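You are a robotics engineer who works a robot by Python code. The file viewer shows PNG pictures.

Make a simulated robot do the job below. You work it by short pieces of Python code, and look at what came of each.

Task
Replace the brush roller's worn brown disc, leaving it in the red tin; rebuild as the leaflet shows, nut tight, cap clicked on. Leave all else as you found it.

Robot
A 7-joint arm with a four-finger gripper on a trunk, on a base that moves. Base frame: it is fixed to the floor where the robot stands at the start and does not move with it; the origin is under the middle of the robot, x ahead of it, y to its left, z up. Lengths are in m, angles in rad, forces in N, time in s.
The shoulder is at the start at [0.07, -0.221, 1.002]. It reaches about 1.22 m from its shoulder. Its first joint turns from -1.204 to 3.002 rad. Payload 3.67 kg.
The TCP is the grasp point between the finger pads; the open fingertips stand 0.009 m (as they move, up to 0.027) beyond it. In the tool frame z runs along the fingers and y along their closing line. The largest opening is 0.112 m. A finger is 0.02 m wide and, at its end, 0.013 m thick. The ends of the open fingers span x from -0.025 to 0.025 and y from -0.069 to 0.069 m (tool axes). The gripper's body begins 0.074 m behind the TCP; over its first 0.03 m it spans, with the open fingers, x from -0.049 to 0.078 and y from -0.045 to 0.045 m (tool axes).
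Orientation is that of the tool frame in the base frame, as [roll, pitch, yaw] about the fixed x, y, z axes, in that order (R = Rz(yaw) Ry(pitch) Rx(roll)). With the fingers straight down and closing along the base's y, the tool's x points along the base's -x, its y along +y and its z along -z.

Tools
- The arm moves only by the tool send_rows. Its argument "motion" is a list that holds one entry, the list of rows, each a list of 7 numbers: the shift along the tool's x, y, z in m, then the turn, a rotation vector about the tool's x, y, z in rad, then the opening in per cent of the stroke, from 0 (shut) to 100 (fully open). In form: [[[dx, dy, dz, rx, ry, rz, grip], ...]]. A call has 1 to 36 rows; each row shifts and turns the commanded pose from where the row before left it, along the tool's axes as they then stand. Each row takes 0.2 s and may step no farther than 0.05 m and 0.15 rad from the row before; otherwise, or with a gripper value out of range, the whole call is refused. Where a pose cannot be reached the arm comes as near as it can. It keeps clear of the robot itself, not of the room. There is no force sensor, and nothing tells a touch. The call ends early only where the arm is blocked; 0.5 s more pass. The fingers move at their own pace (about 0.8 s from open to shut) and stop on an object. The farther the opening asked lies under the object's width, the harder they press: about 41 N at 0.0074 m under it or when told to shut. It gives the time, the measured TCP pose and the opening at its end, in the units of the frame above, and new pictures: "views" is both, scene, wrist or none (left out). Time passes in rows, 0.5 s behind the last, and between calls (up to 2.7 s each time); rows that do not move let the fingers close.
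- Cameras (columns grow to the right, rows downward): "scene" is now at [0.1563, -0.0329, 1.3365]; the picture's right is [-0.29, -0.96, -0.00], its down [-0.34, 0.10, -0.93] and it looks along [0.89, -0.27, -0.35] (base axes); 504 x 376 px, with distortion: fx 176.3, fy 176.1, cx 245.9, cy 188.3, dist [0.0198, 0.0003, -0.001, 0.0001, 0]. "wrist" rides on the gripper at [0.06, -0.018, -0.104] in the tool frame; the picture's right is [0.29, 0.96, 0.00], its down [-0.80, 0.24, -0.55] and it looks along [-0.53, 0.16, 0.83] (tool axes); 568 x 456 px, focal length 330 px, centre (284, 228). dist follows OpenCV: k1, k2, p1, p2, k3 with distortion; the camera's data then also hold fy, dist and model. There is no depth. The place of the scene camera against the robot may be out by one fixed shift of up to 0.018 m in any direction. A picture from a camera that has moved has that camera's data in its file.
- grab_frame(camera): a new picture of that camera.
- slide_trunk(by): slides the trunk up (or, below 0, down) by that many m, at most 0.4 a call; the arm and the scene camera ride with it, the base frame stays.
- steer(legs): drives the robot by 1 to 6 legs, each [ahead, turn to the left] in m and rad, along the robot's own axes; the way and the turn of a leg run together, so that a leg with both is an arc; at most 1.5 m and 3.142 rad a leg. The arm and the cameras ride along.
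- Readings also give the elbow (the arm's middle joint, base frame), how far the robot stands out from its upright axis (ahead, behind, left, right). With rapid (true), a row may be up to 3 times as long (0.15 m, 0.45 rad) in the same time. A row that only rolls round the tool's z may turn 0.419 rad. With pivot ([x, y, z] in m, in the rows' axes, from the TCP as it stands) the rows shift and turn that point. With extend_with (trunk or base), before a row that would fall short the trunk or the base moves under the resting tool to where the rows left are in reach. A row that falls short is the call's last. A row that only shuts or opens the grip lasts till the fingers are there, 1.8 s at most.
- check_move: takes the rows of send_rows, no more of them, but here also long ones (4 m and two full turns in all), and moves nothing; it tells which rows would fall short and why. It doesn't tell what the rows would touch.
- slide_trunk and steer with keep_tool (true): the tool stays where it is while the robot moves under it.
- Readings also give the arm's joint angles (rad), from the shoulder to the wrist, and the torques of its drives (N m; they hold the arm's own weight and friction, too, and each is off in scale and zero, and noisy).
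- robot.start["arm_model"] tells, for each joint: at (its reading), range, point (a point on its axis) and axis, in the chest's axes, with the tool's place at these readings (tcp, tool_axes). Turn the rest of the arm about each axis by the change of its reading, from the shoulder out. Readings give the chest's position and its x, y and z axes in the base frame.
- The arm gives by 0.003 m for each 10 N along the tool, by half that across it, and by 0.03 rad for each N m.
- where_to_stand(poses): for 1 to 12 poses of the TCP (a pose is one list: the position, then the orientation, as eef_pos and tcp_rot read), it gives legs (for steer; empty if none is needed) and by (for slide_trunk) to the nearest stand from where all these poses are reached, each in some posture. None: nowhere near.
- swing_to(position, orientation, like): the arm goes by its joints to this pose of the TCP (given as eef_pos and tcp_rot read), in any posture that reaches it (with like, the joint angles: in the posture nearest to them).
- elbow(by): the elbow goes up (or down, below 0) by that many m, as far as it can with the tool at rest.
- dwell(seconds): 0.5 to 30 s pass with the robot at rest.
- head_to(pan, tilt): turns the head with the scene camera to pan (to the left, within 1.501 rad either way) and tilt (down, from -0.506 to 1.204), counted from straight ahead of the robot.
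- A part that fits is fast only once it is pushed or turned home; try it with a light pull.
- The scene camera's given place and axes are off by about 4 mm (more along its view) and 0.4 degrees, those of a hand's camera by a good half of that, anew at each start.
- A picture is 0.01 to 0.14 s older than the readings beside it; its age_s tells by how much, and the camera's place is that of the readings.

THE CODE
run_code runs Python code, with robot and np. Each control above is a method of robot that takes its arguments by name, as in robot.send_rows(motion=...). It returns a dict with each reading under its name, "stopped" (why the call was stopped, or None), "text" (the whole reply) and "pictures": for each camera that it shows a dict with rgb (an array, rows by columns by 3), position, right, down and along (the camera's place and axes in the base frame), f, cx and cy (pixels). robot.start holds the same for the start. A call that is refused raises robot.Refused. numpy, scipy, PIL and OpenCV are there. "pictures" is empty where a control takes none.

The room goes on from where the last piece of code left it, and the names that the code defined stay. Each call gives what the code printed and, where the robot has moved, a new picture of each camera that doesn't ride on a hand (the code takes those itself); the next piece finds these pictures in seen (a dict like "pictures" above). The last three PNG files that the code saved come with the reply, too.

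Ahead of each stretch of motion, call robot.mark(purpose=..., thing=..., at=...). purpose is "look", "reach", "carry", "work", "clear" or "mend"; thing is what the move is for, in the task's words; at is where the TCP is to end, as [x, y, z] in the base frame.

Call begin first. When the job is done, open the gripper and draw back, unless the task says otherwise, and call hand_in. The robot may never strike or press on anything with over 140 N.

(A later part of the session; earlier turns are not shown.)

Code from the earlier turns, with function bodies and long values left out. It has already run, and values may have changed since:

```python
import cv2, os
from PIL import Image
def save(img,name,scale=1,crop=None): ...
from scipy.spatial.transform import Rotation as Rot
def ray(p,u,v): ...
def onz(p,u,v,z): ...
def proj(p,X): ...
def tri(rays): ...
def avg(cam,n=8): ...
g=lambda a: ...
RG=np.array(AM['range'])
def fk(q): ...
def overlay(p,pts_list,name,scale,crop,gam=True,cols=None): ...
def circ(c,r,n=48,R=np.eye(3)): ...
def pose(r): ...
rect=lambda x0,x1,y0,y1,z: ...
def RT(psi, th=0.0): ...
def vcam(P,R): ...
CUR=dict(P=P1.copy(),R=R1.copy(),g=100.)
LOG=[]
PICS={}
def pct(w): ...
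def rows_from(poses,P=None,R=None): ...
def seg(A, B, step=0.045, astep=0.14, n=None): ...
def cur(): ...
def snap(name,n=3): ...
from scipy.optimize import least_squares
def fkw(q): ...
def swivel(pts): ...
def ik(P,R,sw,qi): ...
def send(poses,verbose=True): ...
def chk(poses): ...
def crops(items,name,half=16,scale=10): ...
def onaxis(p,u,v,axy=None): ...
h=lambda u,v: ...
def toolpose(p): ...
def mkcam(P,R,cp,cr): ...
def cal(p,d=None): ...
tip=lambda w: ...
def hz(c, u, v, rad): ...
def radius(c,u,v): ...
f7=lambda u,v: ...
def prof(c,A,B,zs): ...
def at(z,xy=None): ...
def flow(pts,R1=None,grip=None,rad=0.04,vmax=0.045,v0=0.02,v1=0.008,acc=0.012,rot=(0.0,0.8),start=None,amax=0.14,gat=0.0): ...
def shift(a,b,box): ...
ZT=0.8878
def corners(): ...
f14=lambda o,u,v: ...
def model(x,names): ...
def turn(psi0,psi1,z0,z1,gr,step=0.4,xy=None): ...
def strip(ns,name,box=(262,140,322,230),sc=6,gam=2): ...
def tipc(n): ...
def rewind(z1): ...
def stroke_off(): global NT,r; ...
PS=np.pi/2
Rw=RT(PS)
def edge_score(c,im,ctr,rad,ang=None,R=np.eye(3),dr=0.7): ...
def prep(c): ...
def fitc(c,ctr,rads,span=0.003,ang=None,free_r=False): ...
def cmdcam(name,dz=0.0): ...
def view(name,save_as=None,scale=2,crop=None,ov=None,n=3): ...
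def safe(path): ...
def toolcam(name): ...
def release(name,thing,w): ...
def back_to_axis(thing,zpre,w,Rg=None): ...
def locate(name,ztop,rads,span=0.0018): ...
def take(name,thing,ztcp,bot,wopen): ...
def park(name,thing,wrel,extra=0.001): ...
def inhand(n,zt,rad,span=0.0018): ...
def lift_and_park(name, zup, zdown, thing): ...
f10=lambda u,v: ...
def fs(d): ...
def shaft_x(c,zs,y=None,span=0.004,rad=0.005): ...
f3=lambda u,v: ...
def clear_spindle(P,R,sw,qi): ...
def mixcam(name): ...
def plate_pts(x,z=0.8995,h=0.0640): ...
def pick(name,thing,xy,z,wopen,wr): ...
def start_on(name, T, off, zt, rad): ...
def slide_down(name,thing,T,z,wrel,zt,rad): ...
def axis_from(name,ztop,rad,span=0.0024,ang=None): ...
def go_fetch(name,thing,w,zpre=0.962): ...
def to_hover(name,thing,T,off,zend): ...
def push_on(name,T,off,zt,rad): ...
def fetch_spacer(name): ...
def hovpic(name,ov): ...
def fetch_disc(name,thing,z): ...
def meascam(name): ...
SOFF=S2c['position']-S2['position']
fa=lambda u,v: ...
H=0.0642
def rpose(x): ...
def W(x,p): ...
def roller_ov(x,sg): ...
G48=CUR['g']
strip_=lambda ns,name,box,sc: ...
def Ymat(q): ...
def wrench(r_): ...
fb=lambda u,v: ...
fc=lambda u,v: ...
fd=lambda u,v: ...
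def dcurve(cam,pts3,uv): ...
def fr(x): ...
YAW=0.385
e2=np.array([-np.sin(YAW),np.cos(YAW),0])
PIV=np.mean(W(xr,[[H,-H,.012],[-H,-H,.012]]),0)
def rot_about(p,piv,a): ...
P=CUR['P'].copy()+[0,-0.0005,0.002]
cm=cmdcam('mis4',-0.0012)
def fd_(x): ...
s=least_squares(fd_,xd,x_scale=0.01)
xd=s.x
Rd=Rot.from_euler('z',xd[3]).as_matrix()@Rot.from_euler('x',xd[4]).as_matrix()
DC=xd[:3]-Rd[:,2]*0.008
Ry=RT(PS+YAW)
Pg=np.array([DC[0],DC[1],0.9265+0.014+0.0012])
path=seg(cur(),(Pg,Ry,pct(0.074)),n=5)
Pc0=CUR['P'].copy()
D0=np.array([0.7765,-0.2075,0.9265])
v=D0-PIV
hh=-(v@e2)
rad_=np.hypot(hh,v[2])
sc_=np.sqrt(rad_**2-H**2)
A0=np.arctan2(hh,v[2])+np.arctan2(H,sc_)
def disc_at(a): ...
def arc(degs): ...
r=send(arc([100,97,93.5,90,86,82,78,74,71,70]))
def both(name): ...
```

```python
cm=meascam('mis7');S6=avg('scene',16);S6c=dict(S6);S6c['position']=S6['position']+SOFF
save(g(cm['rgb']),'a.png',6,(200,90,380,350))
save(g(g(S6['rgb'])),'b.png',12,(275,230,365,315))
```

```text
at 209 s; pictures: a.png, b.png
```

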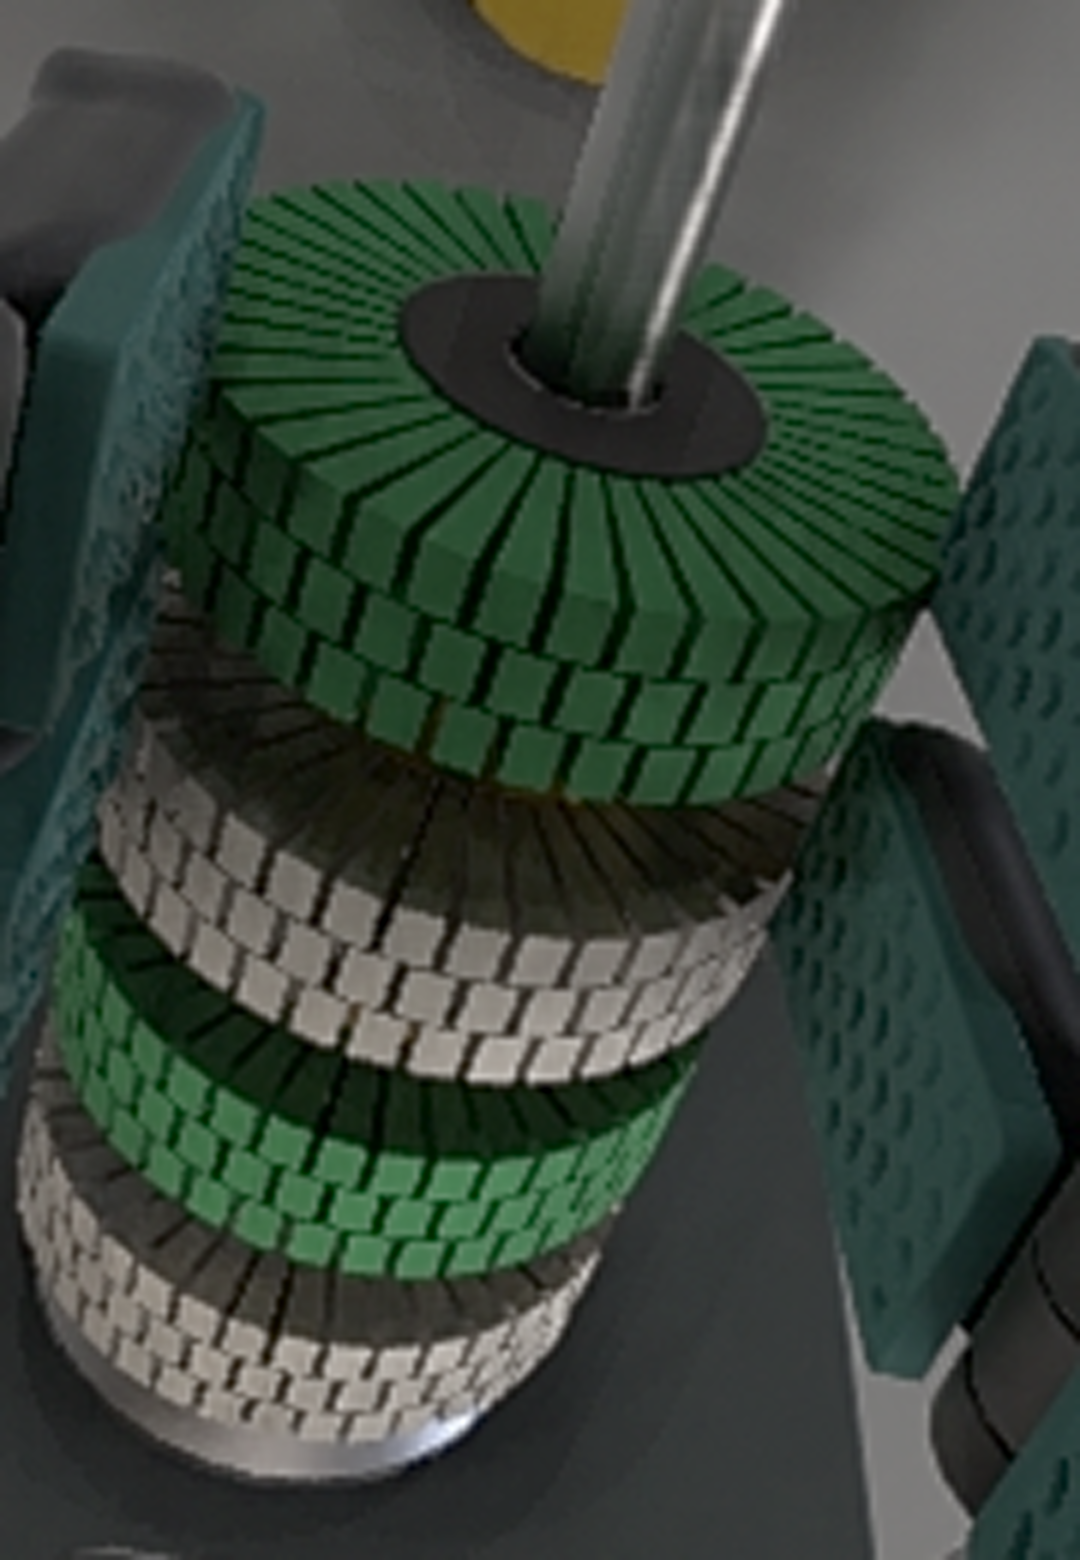

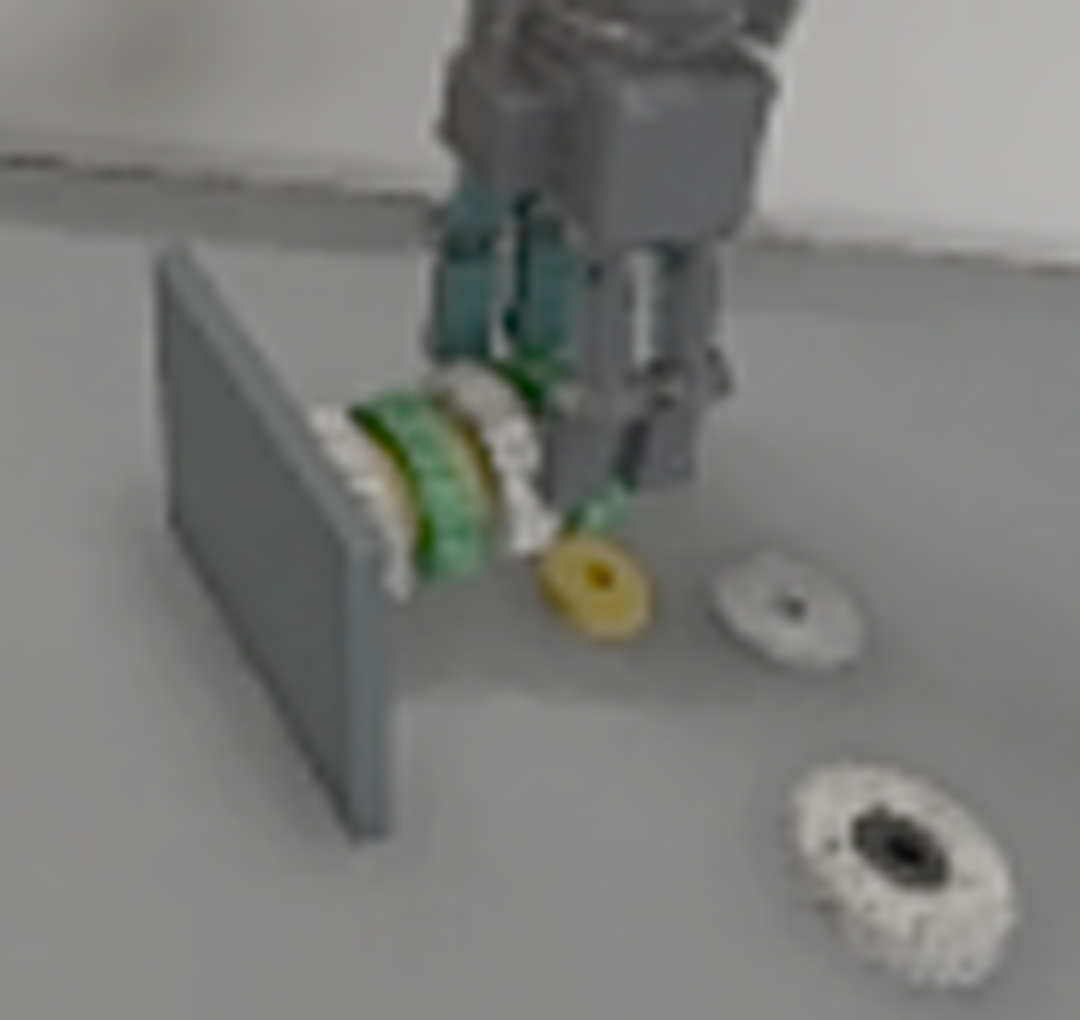

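```python
fe=lambda u,v:(200+u/6-.5,90+v/6-.5)
so=[((170,520),[H,-H,0]),((358,842),[-H,-H,0]),((157,255),[H,H,0]),((348,548),[-H,H,0]),((186,246),[H,H,.012]),((386,836),[-H,-H,.012])]
def fr(x):
    res=[(proj(S6c,W(x,p))[0]-fb(*uv))/0.7 for uv,p in so]
    o,R=rpose(x)
    for z,rr,pts in [(x[6],.029,[(370,180),(960,490),(640,615),(440,545),(820,618),(830,330),(240,400)]),(x[6],.014,[(400,320),(768,430),(640,478),(480,275),(480,430)]),(x[6]-.016,.029,[(640,803),(400,750)]),
                     (0.095,.029,[(560,937),(300,860),(740,905)]),(0.079,.029,[(520,1083),(300,1030)]),(0.070,.029,[(430,1158),(200,1075),(620,1125)]),(0.045,.029,[(360,1345),(150,1265),(530,1310)])]:
        C_=circ(W(x,[0,0,z])[0],rr,200,R);res.append([dcurve(cm,C_,fe(*uv))/1.2 for uv in pts])
    res.append((W(x,[[H,-H,0],[-H,-H,0]])[:,2]-ZT)/0.002)
    return np.concatenate(res)
s=least_squares(fr,[0.722,-0.08,0.955,0.39,1.45,0,0.121],x_scale=0.01);xr=s.x;print(xr,np.degrees(xr[3:6]),s.fun.round(1))
print(W(xr,[[H,-H,0],[-H,-H,0],[H,-H,.012],[-H,-H,.012]]))
Dn=W(xr,[0,0,xr[6]-.008])[0];print('disc centre',Dn,'in tool',cm['R'].T@(Dn-cm['P']))
overlay(cm,roller_ov(xr,xr[6]),'a.png',3,(170,0,420,380))
print(PICS['mis7']['meas'],CUR['P'])
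```

```text
[ 0.7193 -0.0677  0.9535  0.3929  1.4463  0.002   0.1229] [22.5088 82.8643  0.1149] [-1.   0.7 -1.4  0.5 -1.   0.2 -0.4  0.1 -0.7  0.2 -0.7 -0.2 -0.1 -0.5
  1.   0.1  0.1 -0.6 -0.8 -0.4 -0.4 -0.5 -0.   0.4 -1.  -0.7  0.3  0.4
  0.2 -0.1 -0.7  0.2  0.6 -0.3  0.5  0.2  0.3  1.1  1. ]
[[ 0.7818 -0.0505  0.89  ]
 [ 0.6632 -0.0997  0.8897]
 [ 0.7864 -0.0615  0.8914]
 [ 0.6678 -0.1107  0.8912]]
disc centre [ 0.763  -0.1731  0.9678] in tool [0.0021 0.     0.038 ]
(array([ 0.7607, -0.1712,  1.006 ]), array([[ 0.3735, -0.9276,  0.0038],
       [-0.9275, -0.3735, -0.0136],
       [ 0.014 ,  0.0016, -0.9999]])) [ 0.7627 -0.1695  1.0076]
at 209 s; pictures: a.png
```

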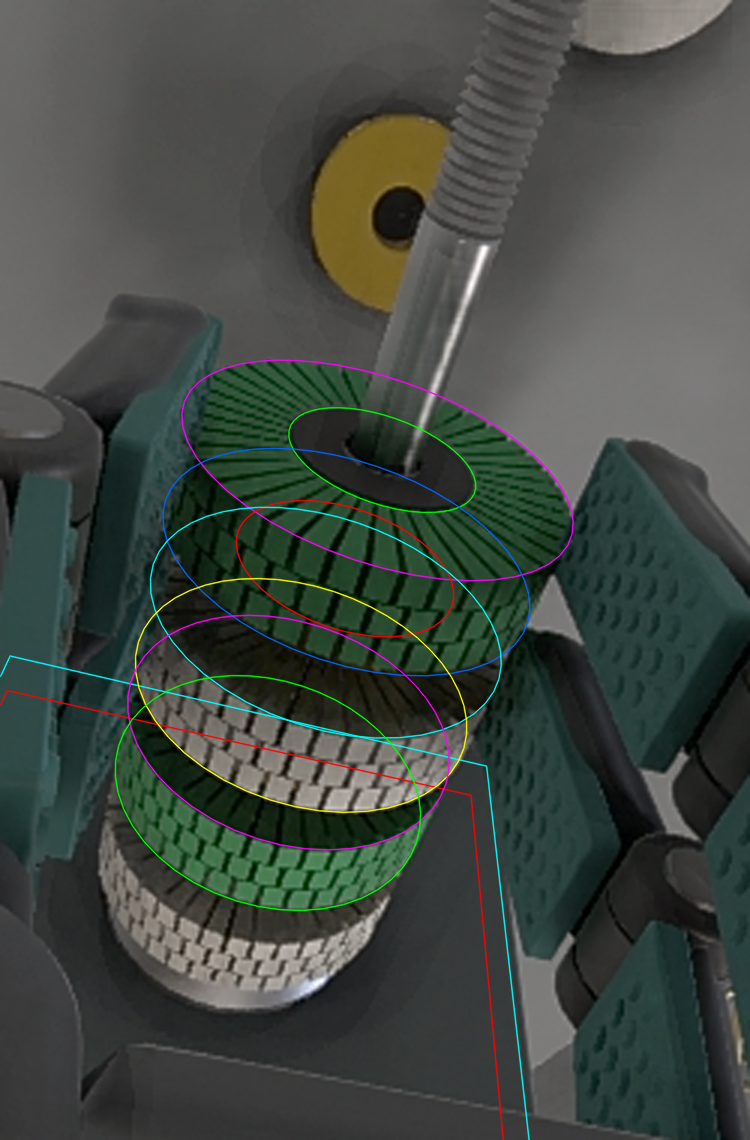

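```python
YAW=0.392
e1=np.array([np.cos(YAW),np.sin(YAW),0]);e2=np.array([-np.sin(YAW),np.cos(YAW),0])
PB=np.mean(W(xr,[[H,-H,0],[-H,-H,0]]),0);PB[2]=ZT;print('bottom edge',PB)
def roller_frame(a,PB_=None):
    """rotation and origin of the roller at tilt a, its lower edge staying at PB"""
    PB_=PB if PB_ is None else PB_
    R=Rot.from_euler('z',YAW).as_matrix()@Rot.from_euler('x',a).as_matrix()
    if a<=np.pi/2: return PB_-R@[0,-H,0],R
    return (PB_-0.012*e2)-R@[0,-H,0.012],R
BETA=np.radians(52)
def hand_for(a,sg=0.1135,PB_=None):
    o,R=roller_frame(a,PB_);Rh=RT(PS+YAW,a-BETA);return o+R@[0,0,sg]-Rh@[0.010,0,0.002],Rh
qi=np.array(LOG[-1][1]['joint angles']);CH=np.array([0.001,0,1.2025]);CR=Rot.from_euler('z',0.448).as_matrix()
for sw in (0.5,0.9,1.3):
    q=qi.copy();print('swivel',sw)
    for d in (104,80,52,25,0):
        P_,R_=hand_for(np.radians(d));q,e,el=ik(P_,R_,sw,q);print('  ',d,P_,q.round(2),el.round(2),'LIM' if ((q<RG[:,0])|(q>RG[:,1])).any() else '')
print(swivel(fkw(qi)[2]))
pl=[(*hand_for(np.radians(d)),0) for d in np.linspace(104,0,27)]
chk(seg(cur(),pl[0],n=8)+pl[1:]);
```

```text
bottom edge [ 0.7225 -0.0751  0.8878]
swivel 0.5
   104 [ 0.7689 -0.1873  0.9346] [ 2.5   0.9  -0.23  1.71  0.25 -1.06 -2.36] [ 0.54 -0.44  1.44] 
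   80 [ 0.7579 -0.1608  0.9772] [ 2.66  0.74 -0.23  1.89 -0.1  -0.77 -1.98] [ 0.5  -0.4   1.52] 
   52 [ 0.7377 -0.1119  1.0103] [ 2.69  0.59 -0.04  2.05 -0.81 -0.72 -1.17] [ 0.48 -0.33  1.58] 
   25 [ 0.7148 -0.0565  1.015 ] [ 2.55  0.45  0.23  2.11 -1.27 -1.04 -0.56] [ 0.52 -0.24  1.57] 
   0 [ 0.695  -0.0086  0.9947] [ 2.32  0.3   0.41  2.07 -1.41 -1.45 -0.26] [ 0.57 -0.13  1.52] 
swivel 0.9
   104 [ 0.7689 -0.1873  0.9346] [ 2.56  1.18 -0.01  1.71 -0.18 -1.05 -2.  ] [ 0.49 -0.54  1.35] 
   80 [ 0.7579 -0.1608  0.9772] [ 2.73  1.05 -0.03  1.89 -0.61 -0.89 -1.55] [ 0.48 -0.52  1.42] 
   52 [ 0.7377 -0.1119  1.0103] [ 2.65  0.91  0.21  2.05 -1.17 -1.02 -0.91] [ 0.5  -0.46  1.47] 
   25 [ 0.7148 -0.0565  1.015 ] [ 2.4   0.77  0.53  2.11 -1.47 -1.4  -0.48] [ 0.57 -0.36  1.47] 
   0 [ 0.695  -0.0086  0.9947] [ 2.13  0.58  0.72  2.07 -1.59 -1.8  -0.24] [ 0.63 -0.24  1.42] 
swivel 1.3
   104 [ 0.7689 -0.1873  0.9346] [ 2.21  1.46  0.61  1.71 -0.58 -1.16 -1.68] [ 0.45 -0.6   1.22] 
   80 [ 0.7579 -0.1608  0.9772] [ 2.58  1.36  0.36  1.89 -0.98 -1.13 -1.28] [ 0.46 -0.58  1.29] 
   52 [ 0.7377 -0.1119  1.0103] [ 2.35  1.21  0.71  2.05 -1.4  -1.36 -0.8 ] [ 0.52 -0.53  1.33] 
   25 [ 0.7148 -0.0565  1.015 ] [ 2.02  1.    1.05  2.11 -1.65 -1.76 -0.48] [ 0.6  -0.43  1.32] 
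   0 [ 0.695  -0.0086  0.9947] [ 1.78  0.78  1.16  2.07 -1.79 -2.15 -0.29] [ 0.66 -0.31  1.27] LIM
1.3034035694267978
every row is in reach
at 209 s; pictures: scene
```

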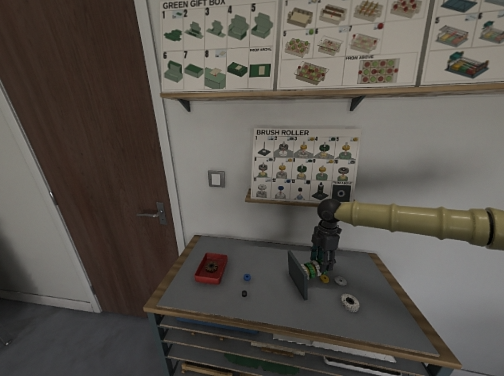

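```python
print(CUR)
print(PB,YAW,BETA,PS)
from PIL import Image
a=robot.grab_frame(camera='wrist'); b=robot.grab_frame(camera='scene')
Image.fromarray(a['pictures']['wrist']['rgb']).resize((1136,912),Image.LANCZOS).save('w_now.png')
Image.fromarray(b['pictures']['scene']['rgb']).resize((1260,940),Image.LANCZOS).save('s_now.png')
print(a['text'][:1500])
```

```text
{'P': array([ 0.7627, -0.1695,  1.0076]), 'R': array([[ 0.3756, -0.9268,  0.    ],
       [-0.9268, -0.3756,  0.    ],
       [ 0.    ,  0.    , -1.    ]]), 'g': 0}
[ 0.7225 -0.0751  0.8878] 0.392 0.9075712110370514 1.5707963267948966
taken
at 209 s; pictures: w_now.png, s_now.png
```

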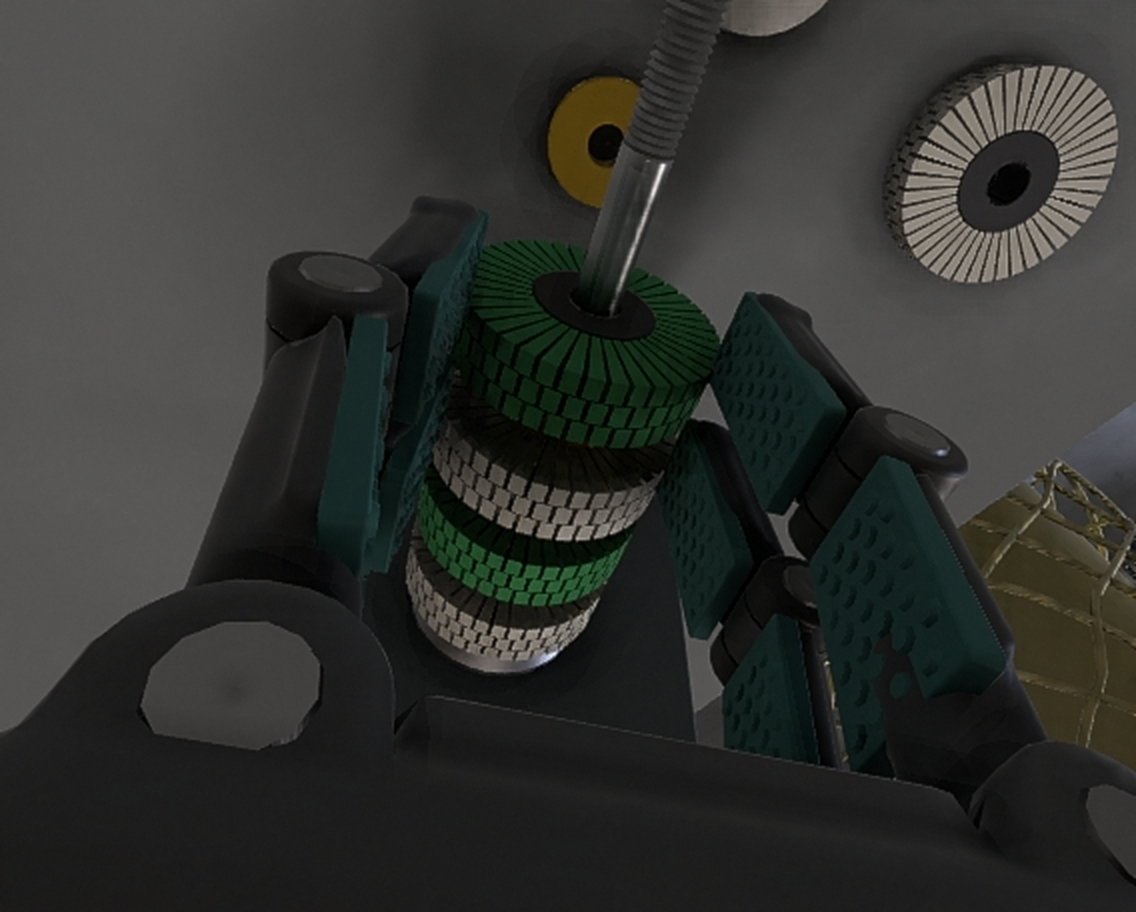

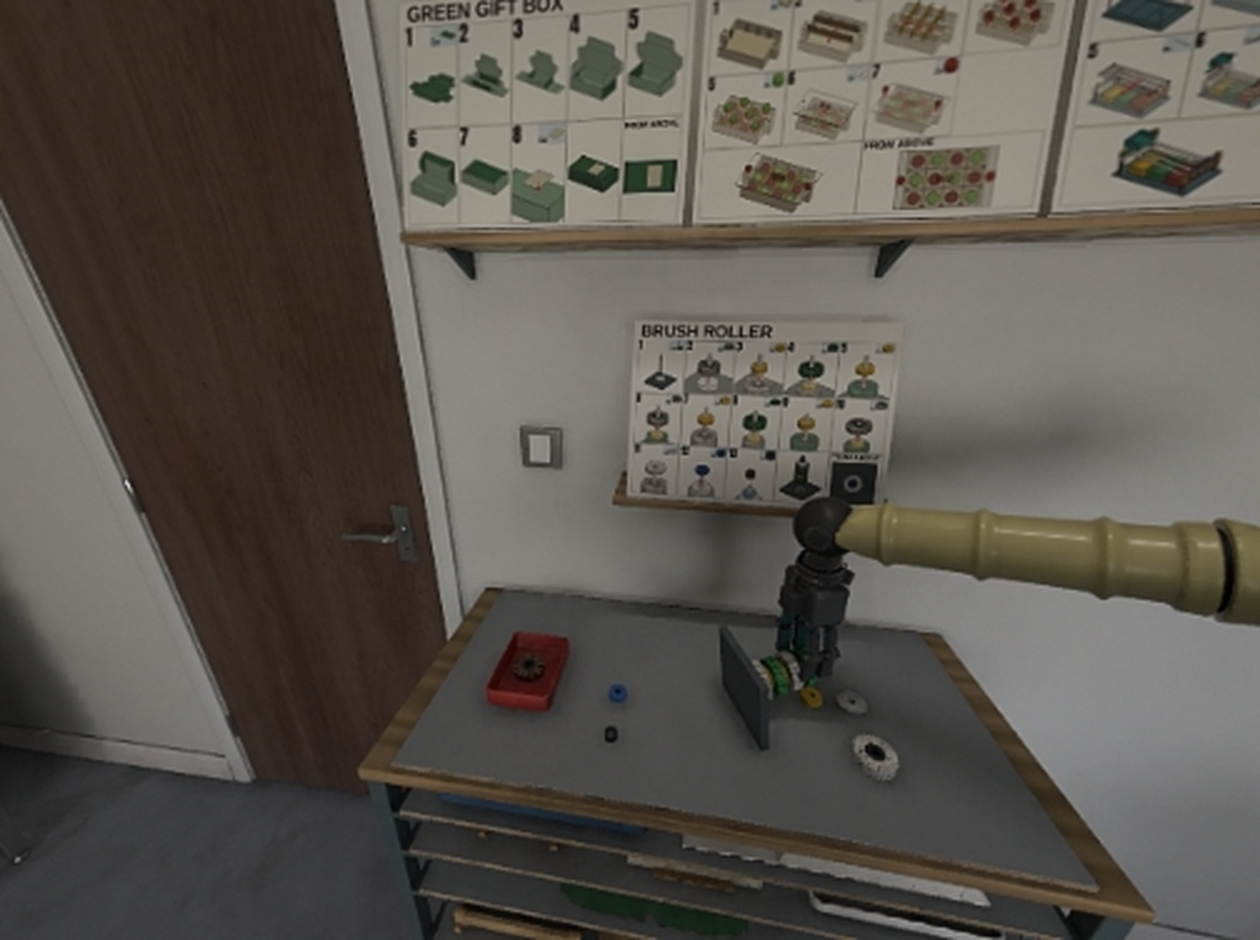

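```python
a0=xr[4];o0,Rr0=roller_frame(a0);print(o0,xr[:3])
P0,R0h,_=cur()
def rigid(a,a0,P0,R0h,PB_=None):
    o0,Rr0=roller_frame(a0,PB_);o,Rr=roller_frame(a,PB_);D=Rr@Rr0.T
    return o+D@(P0-o0),D@R0h
angs=np.radians([84,86,88.5,90,92.5,95,97.5,100,102,103.2])
path=[(*rigid(a,a0,P0,R0h),0) for a in angs]
for a,p in zip(angs,path):
    o,Rr=roller_frame(a);print(round(np.degrees(a),1),p[0],'disc',o+Rr@[0,0,0.115])
chk(path)
robot.mark(purpose='mend',thing='brush roller',at=path[-1][0].tolist())
r=safe(path);print(wrench(r));both('low1')
```

```text
[ 0.7195 -0.0677  0.9515] [ 0.7193 -0.0677  0.9535]
84.0 [ 0.7636 -0.1717  1.0055] disc [ 0.7636 -0.1746  0.9637]
86.0 [ 0.7651 -0.1754  1.0018] disc [ 0.7646 -0.1769  0.9599]
88.5 [ 0.767  -0.1799  0.9969] disc [ 0.7658 -0.1797  0.955 ]
90.0 [ 0.7681 -0.1826  0.9939] disc [ 0.7664 -0.1813  0.952 ]
92.5 [ 0.7698 -0.1867  0.9892] disc [ 0.7675 -0.1838  0.9474]
95.0 [ 0.7715 -0.1907  0.9844] disc [ 0.7684 -0.1861  0.9428]
97.5 [ 0.773  -0.1945  0.9793] disc [ 0.7693 -0.1883  0.938 ]
100.0 [ 0.7745 -0.1981  0.9741] disc [ 0.7701 -0.1902  0.9331]
102.0 [ 0.7756 -0.2008  0.9698] disc [ 0.7707 -0.1916  0.9292]
103.2 [ 0.7763 -0.2024  0.9672] disc [ 0.771  -0.1924  0.9268]
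every row is in reach
t 211.4 cmd [ 0.7763 -0.2024  0.9672] err mm [-1.6 -0.8 -2.9] rot mrad [-4. -3. -1.] w 0.0512 q [ 2.45  1.44  0.56  1.87 -1.18 -1.27 -1.2 ] tq [ 25.3 -30.5  19.4  -1.9   0.9   0.4   0.3]
(array([ 1.9, -0.8,  1. , -0.2,  0.3,  0. , -0. ]), array([-0.7, -0.2, -2.6, -0. , -0.2, -0.1]))
at 212 s; pictures: scene, a.png
```

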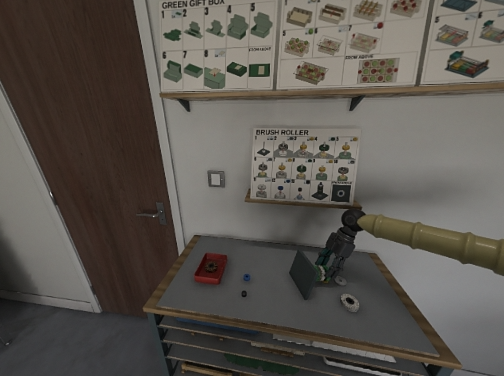

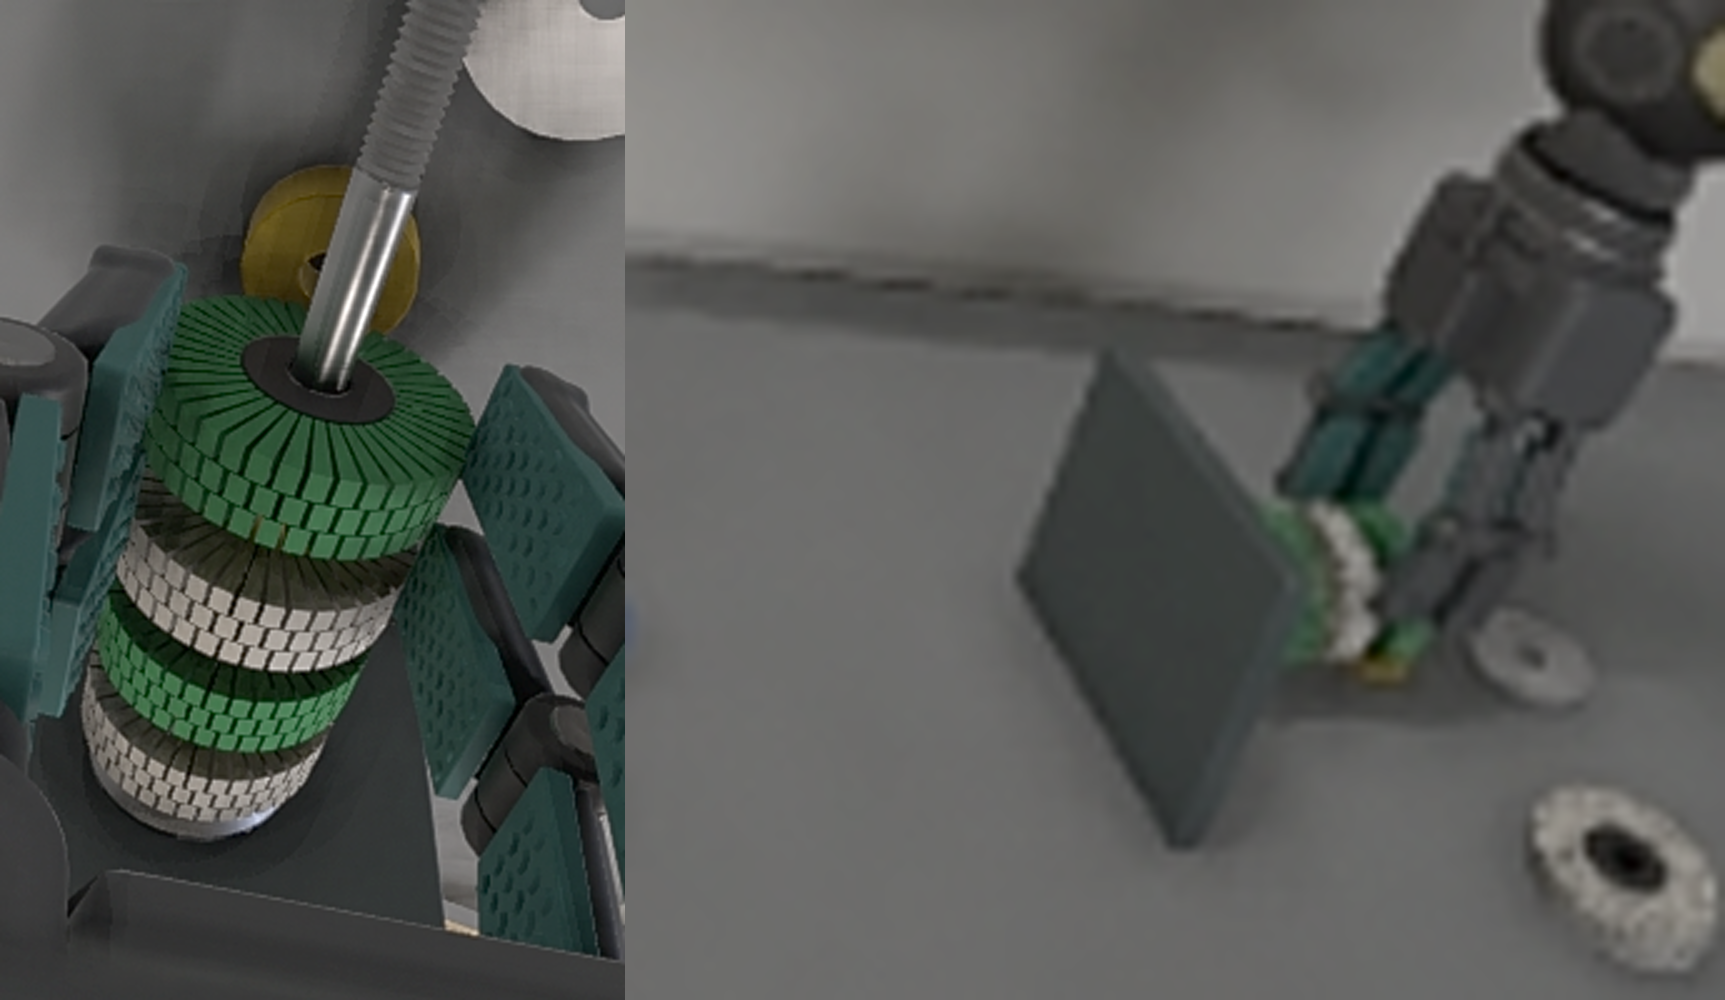

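```python
robot.mark(purpose='mend',thing='brush roller',at=CUR['P'].tolist())
r=send([(CUR['P'].copy(),CUR['R'],pct(0.074))]);print(wrench(r))
c=view('low2',n=4);S=avg('scene',6);PICS['low2s']=S
mc=meascam('low2')
a=np.radians(103.7);o,Rr=roller_frame(a);x0=np.r_[o,YAW,a,0]
overlay(mc,roller_ov(x0,0.1229)+[circ([0.775,-0.2,0.897],0.0175)],'a.png',3,(150,0,450,400))
print(SOFF)
Sc=dict(S);Sc['position']=S['position']+SOFF
overlay(Sc,roller_ov(x0,0.1229),'b.png',10,(270,230,370,320))
```

```text
t 212.6 cmd [ 0.7763 -0.2024  0.9672] err mm [-1.8 -0.3 -0.6] rot mrad [-5. -2. -1.] w 0.0736 q [ 2.45  1.43  0.56  1.87 -1.18 -1.27 -1.21] tq [ 23.9 -28.6  18.3  -1.8   0.6   0.2   0.3]
(array([ 0.5,  1.1, -0.1, -0. ,  0.1, -0.1,  0. ]), array([ 3.2,  3.1, -1. , -0.5,  0.6,  0.3]))
[-0.0017  0.0041 -0.0054]
at 213 s; pictures: scene, a.png, b.png
```

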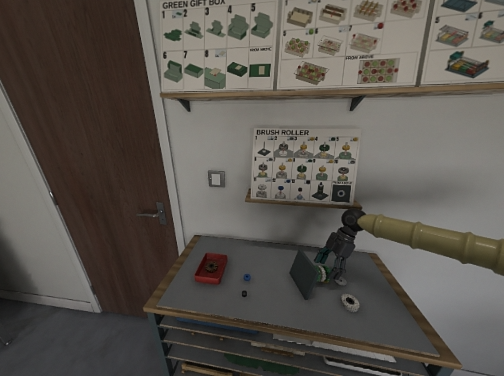

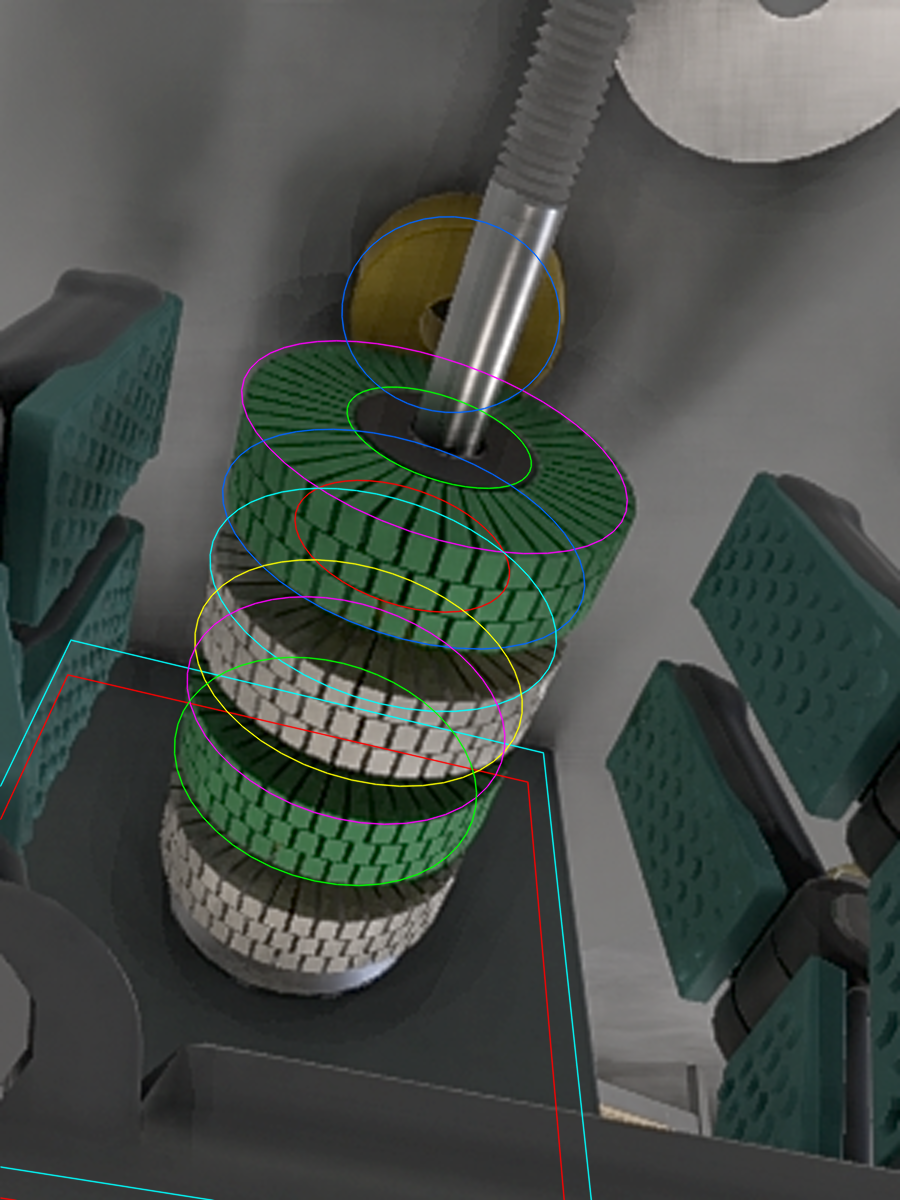

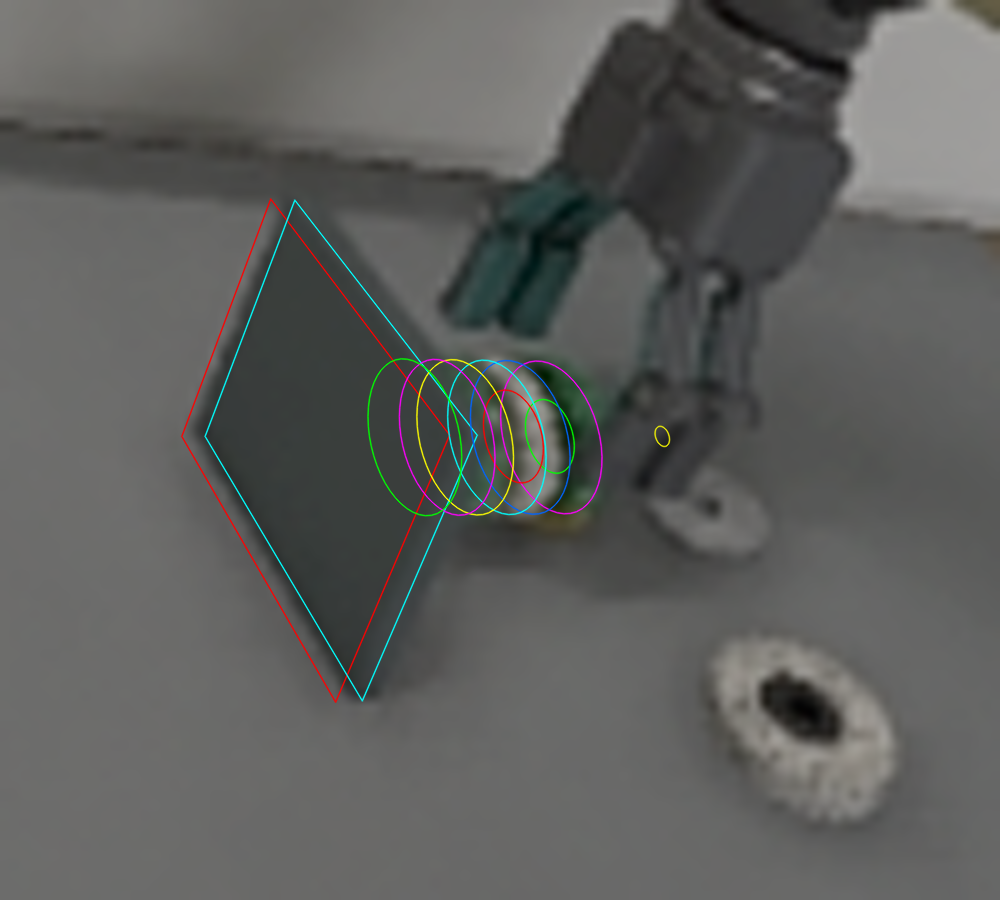

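```python
Sc=dict(S);Sc['position']=S['position']-SOFF
overlay(Sc,roller_ov(x0,0.1229),'b.png',10,(270,230,370,320))
DC=np.array([0.0013,0.0004,0.0010])-0.0011*e1
A0=np.radians(103.7)
Pg,Rg=hand_for(A0);Pg=Pg+DC;print(Pg)
path=seg(cur(),(Pg,Rg,pct(0.074)),n=6)
arc=[(hand_for(a)[0]+DC,hand_for(a)[1],0) for a in np.linspace(A0,0,27)[1:]]
chk(path+arc)
for p in path:
    o,Rr=roller_frame(A0);tip=p[1].T@(o+Rr@[0,0,0.183]-p[0]);dc=p[1].T@(o+Rr@[0,0,0.115]-p[0])
    low=min((p[0]+p[1]@np.array(v))[2] for v in [(0.025,0,0.025),(0.078,0,-0.074),(0.085,0,-0.104)])
    print(p[0],'tip',tip.round(3),'disc',dc.round(3),'low',round(low,3))
```

```text
[ 0.7691 -0.1871  0.9362]
every row is in reach
[ 0.7751 -0.1998  0.962 ] tip [0.075 0.    0.022] disc [0.008 0.001 0.036] low 0.929
[ 0.7739 -0.1973  0.9569] tip [0.076 0.    0.009] disc [0.011 0.001 0.029] low 0.923
[ 0.7727 -0.1947  0.9517] tip [ 0.076  0.    -0.003] disc [0.013 0.001 0.022] low 0.917
[ 0.7715 -0.1922  0.9465] tip [ 0.074  0.    -0.016] disc [0.014 0.    0.015] low 0.911
[ 0.7703 -0.1896  0.9414] tip [ 0.071  0.    -0.028] disc [0.013 0.    0.008] low 0.906
[ 0.7691 -0.1871  0.9362] tip [ 0.065  0.    -0.04 ] disc [0.012 0.    0.002] low 0.901
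at 213 s; pictures: scene, b.png
```

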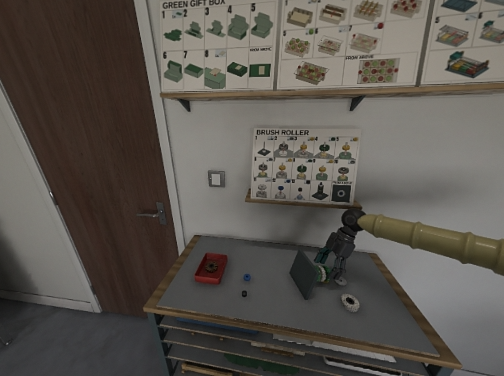

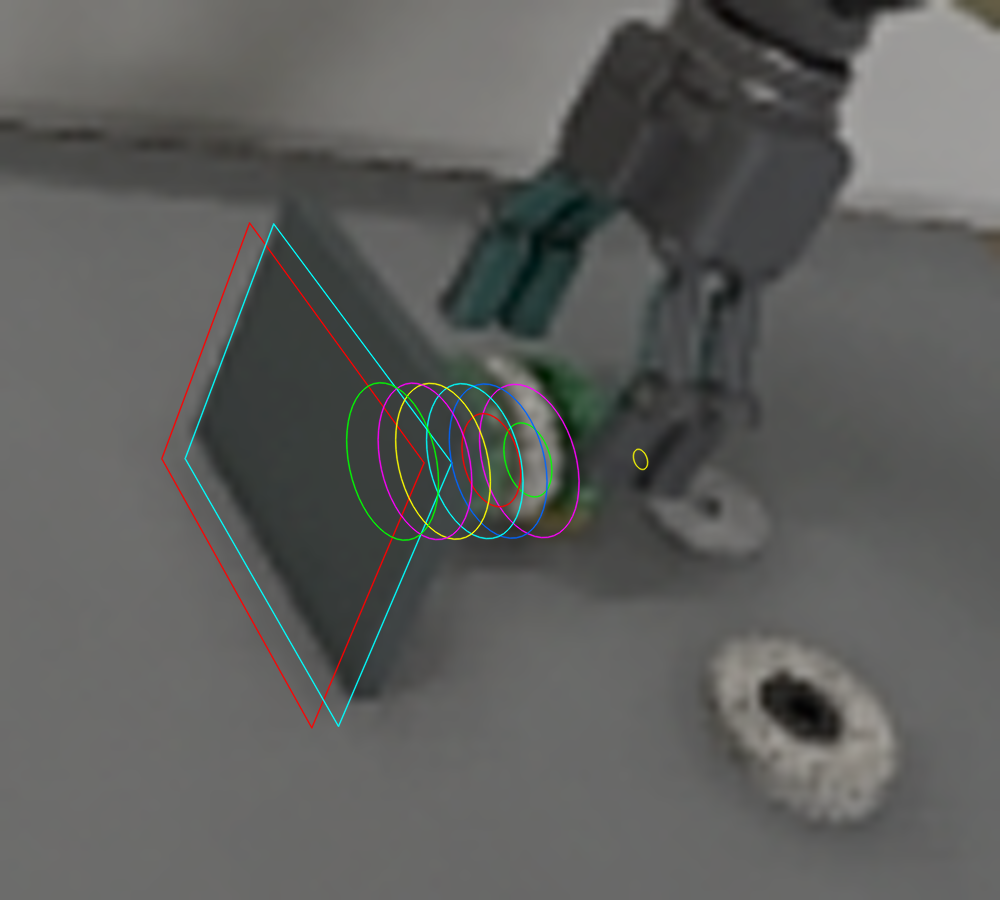

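```python
robot.mark(purpose='mend',thing='brush roller',at=Pg.tolist())
r=safe(path);print(wrench(r),r['elbow'] if 'elbow' in r else '')
c=view('low3',n=4);mc=meascam('low3')
overlay(mc,roller_ov(x0,0.1229)+[circ([0.775,-0.2,0.897],0.0175)],'a.png',2,(0,0,568,456))
S=avg('scene',6);Image.fromarray(cv2.resize(g(S['rgb'])[215:325,270:410],None,fx=8,fy=8,interpolation=cv2.INTER_CUBIC)).save('b.png')
```

```text
t 214.8 cmd [ 0.7691 -0.1871  0.9362] err mm [-2.1  0.2 -0.6] rot mrad [-3.  3.  0.] w 0.0736 q [ 2.27  1.46  0.56  1.73 -0.59 -1.16 -1.66] tq [ 23.7 -25.7  17.6  -0.2   1.2   0.    0.3]
(array([ 0.5,  0.1, -0.6,  0.7, -0.1,  0. , -0. ]), array([ 2.1, -0.3,  0.1,  0.1,  0.4,  0.3])) [0.4496, -0.5984, 1.2241]
at 215 s; pictures: scene, a.png, b.png
```

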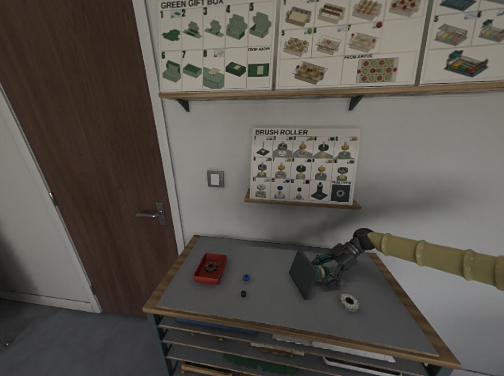

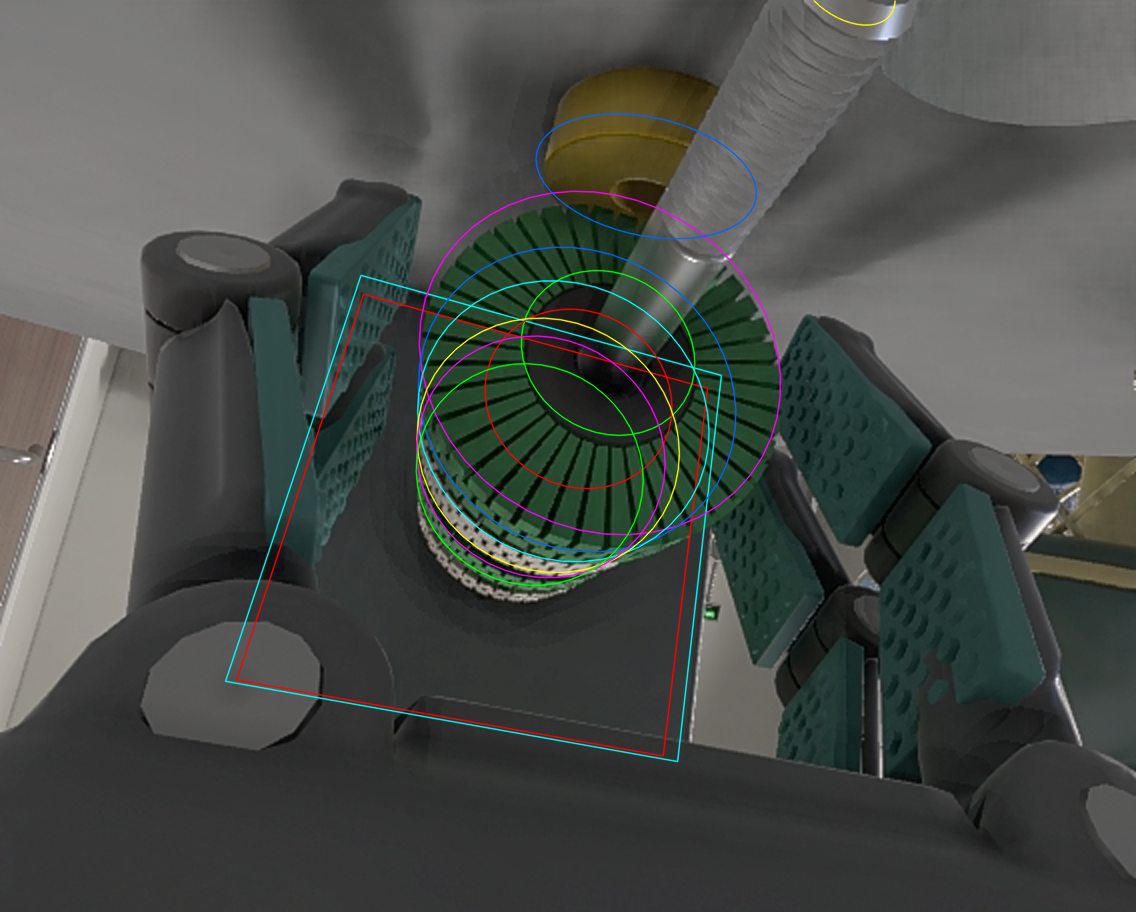

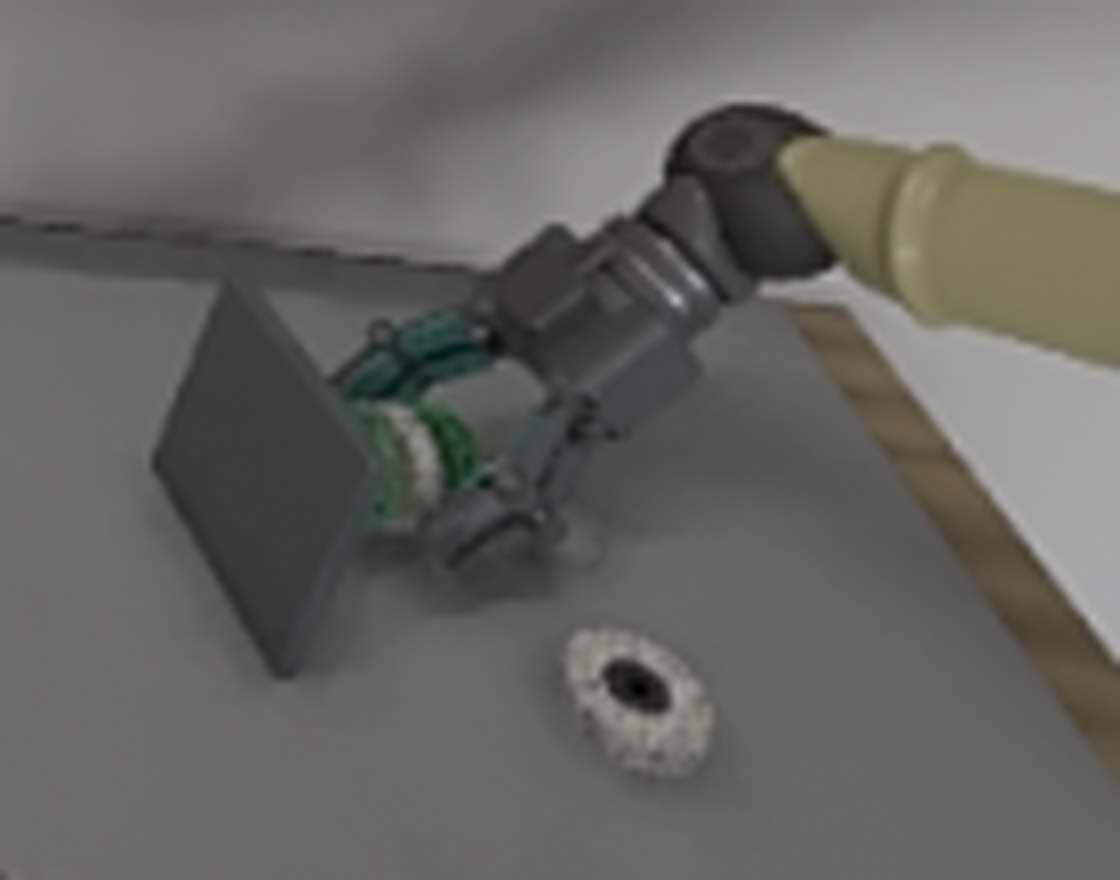

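```python
robot.mark(purpose='mend',thing='brush roller',at=hand_for(0)[0].tolist())
r=send([(CUR['P'].copy(),CUR['R'],pct(0.062)),(CUR['P'].copy(),CUR['R'],0)]);print(wrench(r))
c=view('grip2',n=4);mc=meascam('grip2')
for aa in (102.6,):
    a=np.radians(aa);o,Rr=roller_frame(a);x0=np.r_[o,YAW,a,0]
overlay(mc,roller_ov(x0,0.1229)[:6],'a.png',2,(0,0,568,456))
overlay(mc,[],'b.png',2,(0,0,568,456))
```

```text
t 216.1 cmd [ 0.7691 -0.1871  0.9362] err mm [-2.5  0.5 -1.8] rot mrad [3. 3. 2.] w 0.0577 q [ 2.26  1.46  0.56  1.72 -0.58 -1.16 -1.67] tq [ 21.5 -25.1  16.9  -2.3   0.7   0.2   0.3]
(array([-1.7,  0.5, -1.3, -1.4, -0.6,  0.3,  0. ]), array([-2.9,  0.7,  3.5, -0. , -0.2, -0.2]))
at 216 s; pictures: scene, a.png, b.png
```

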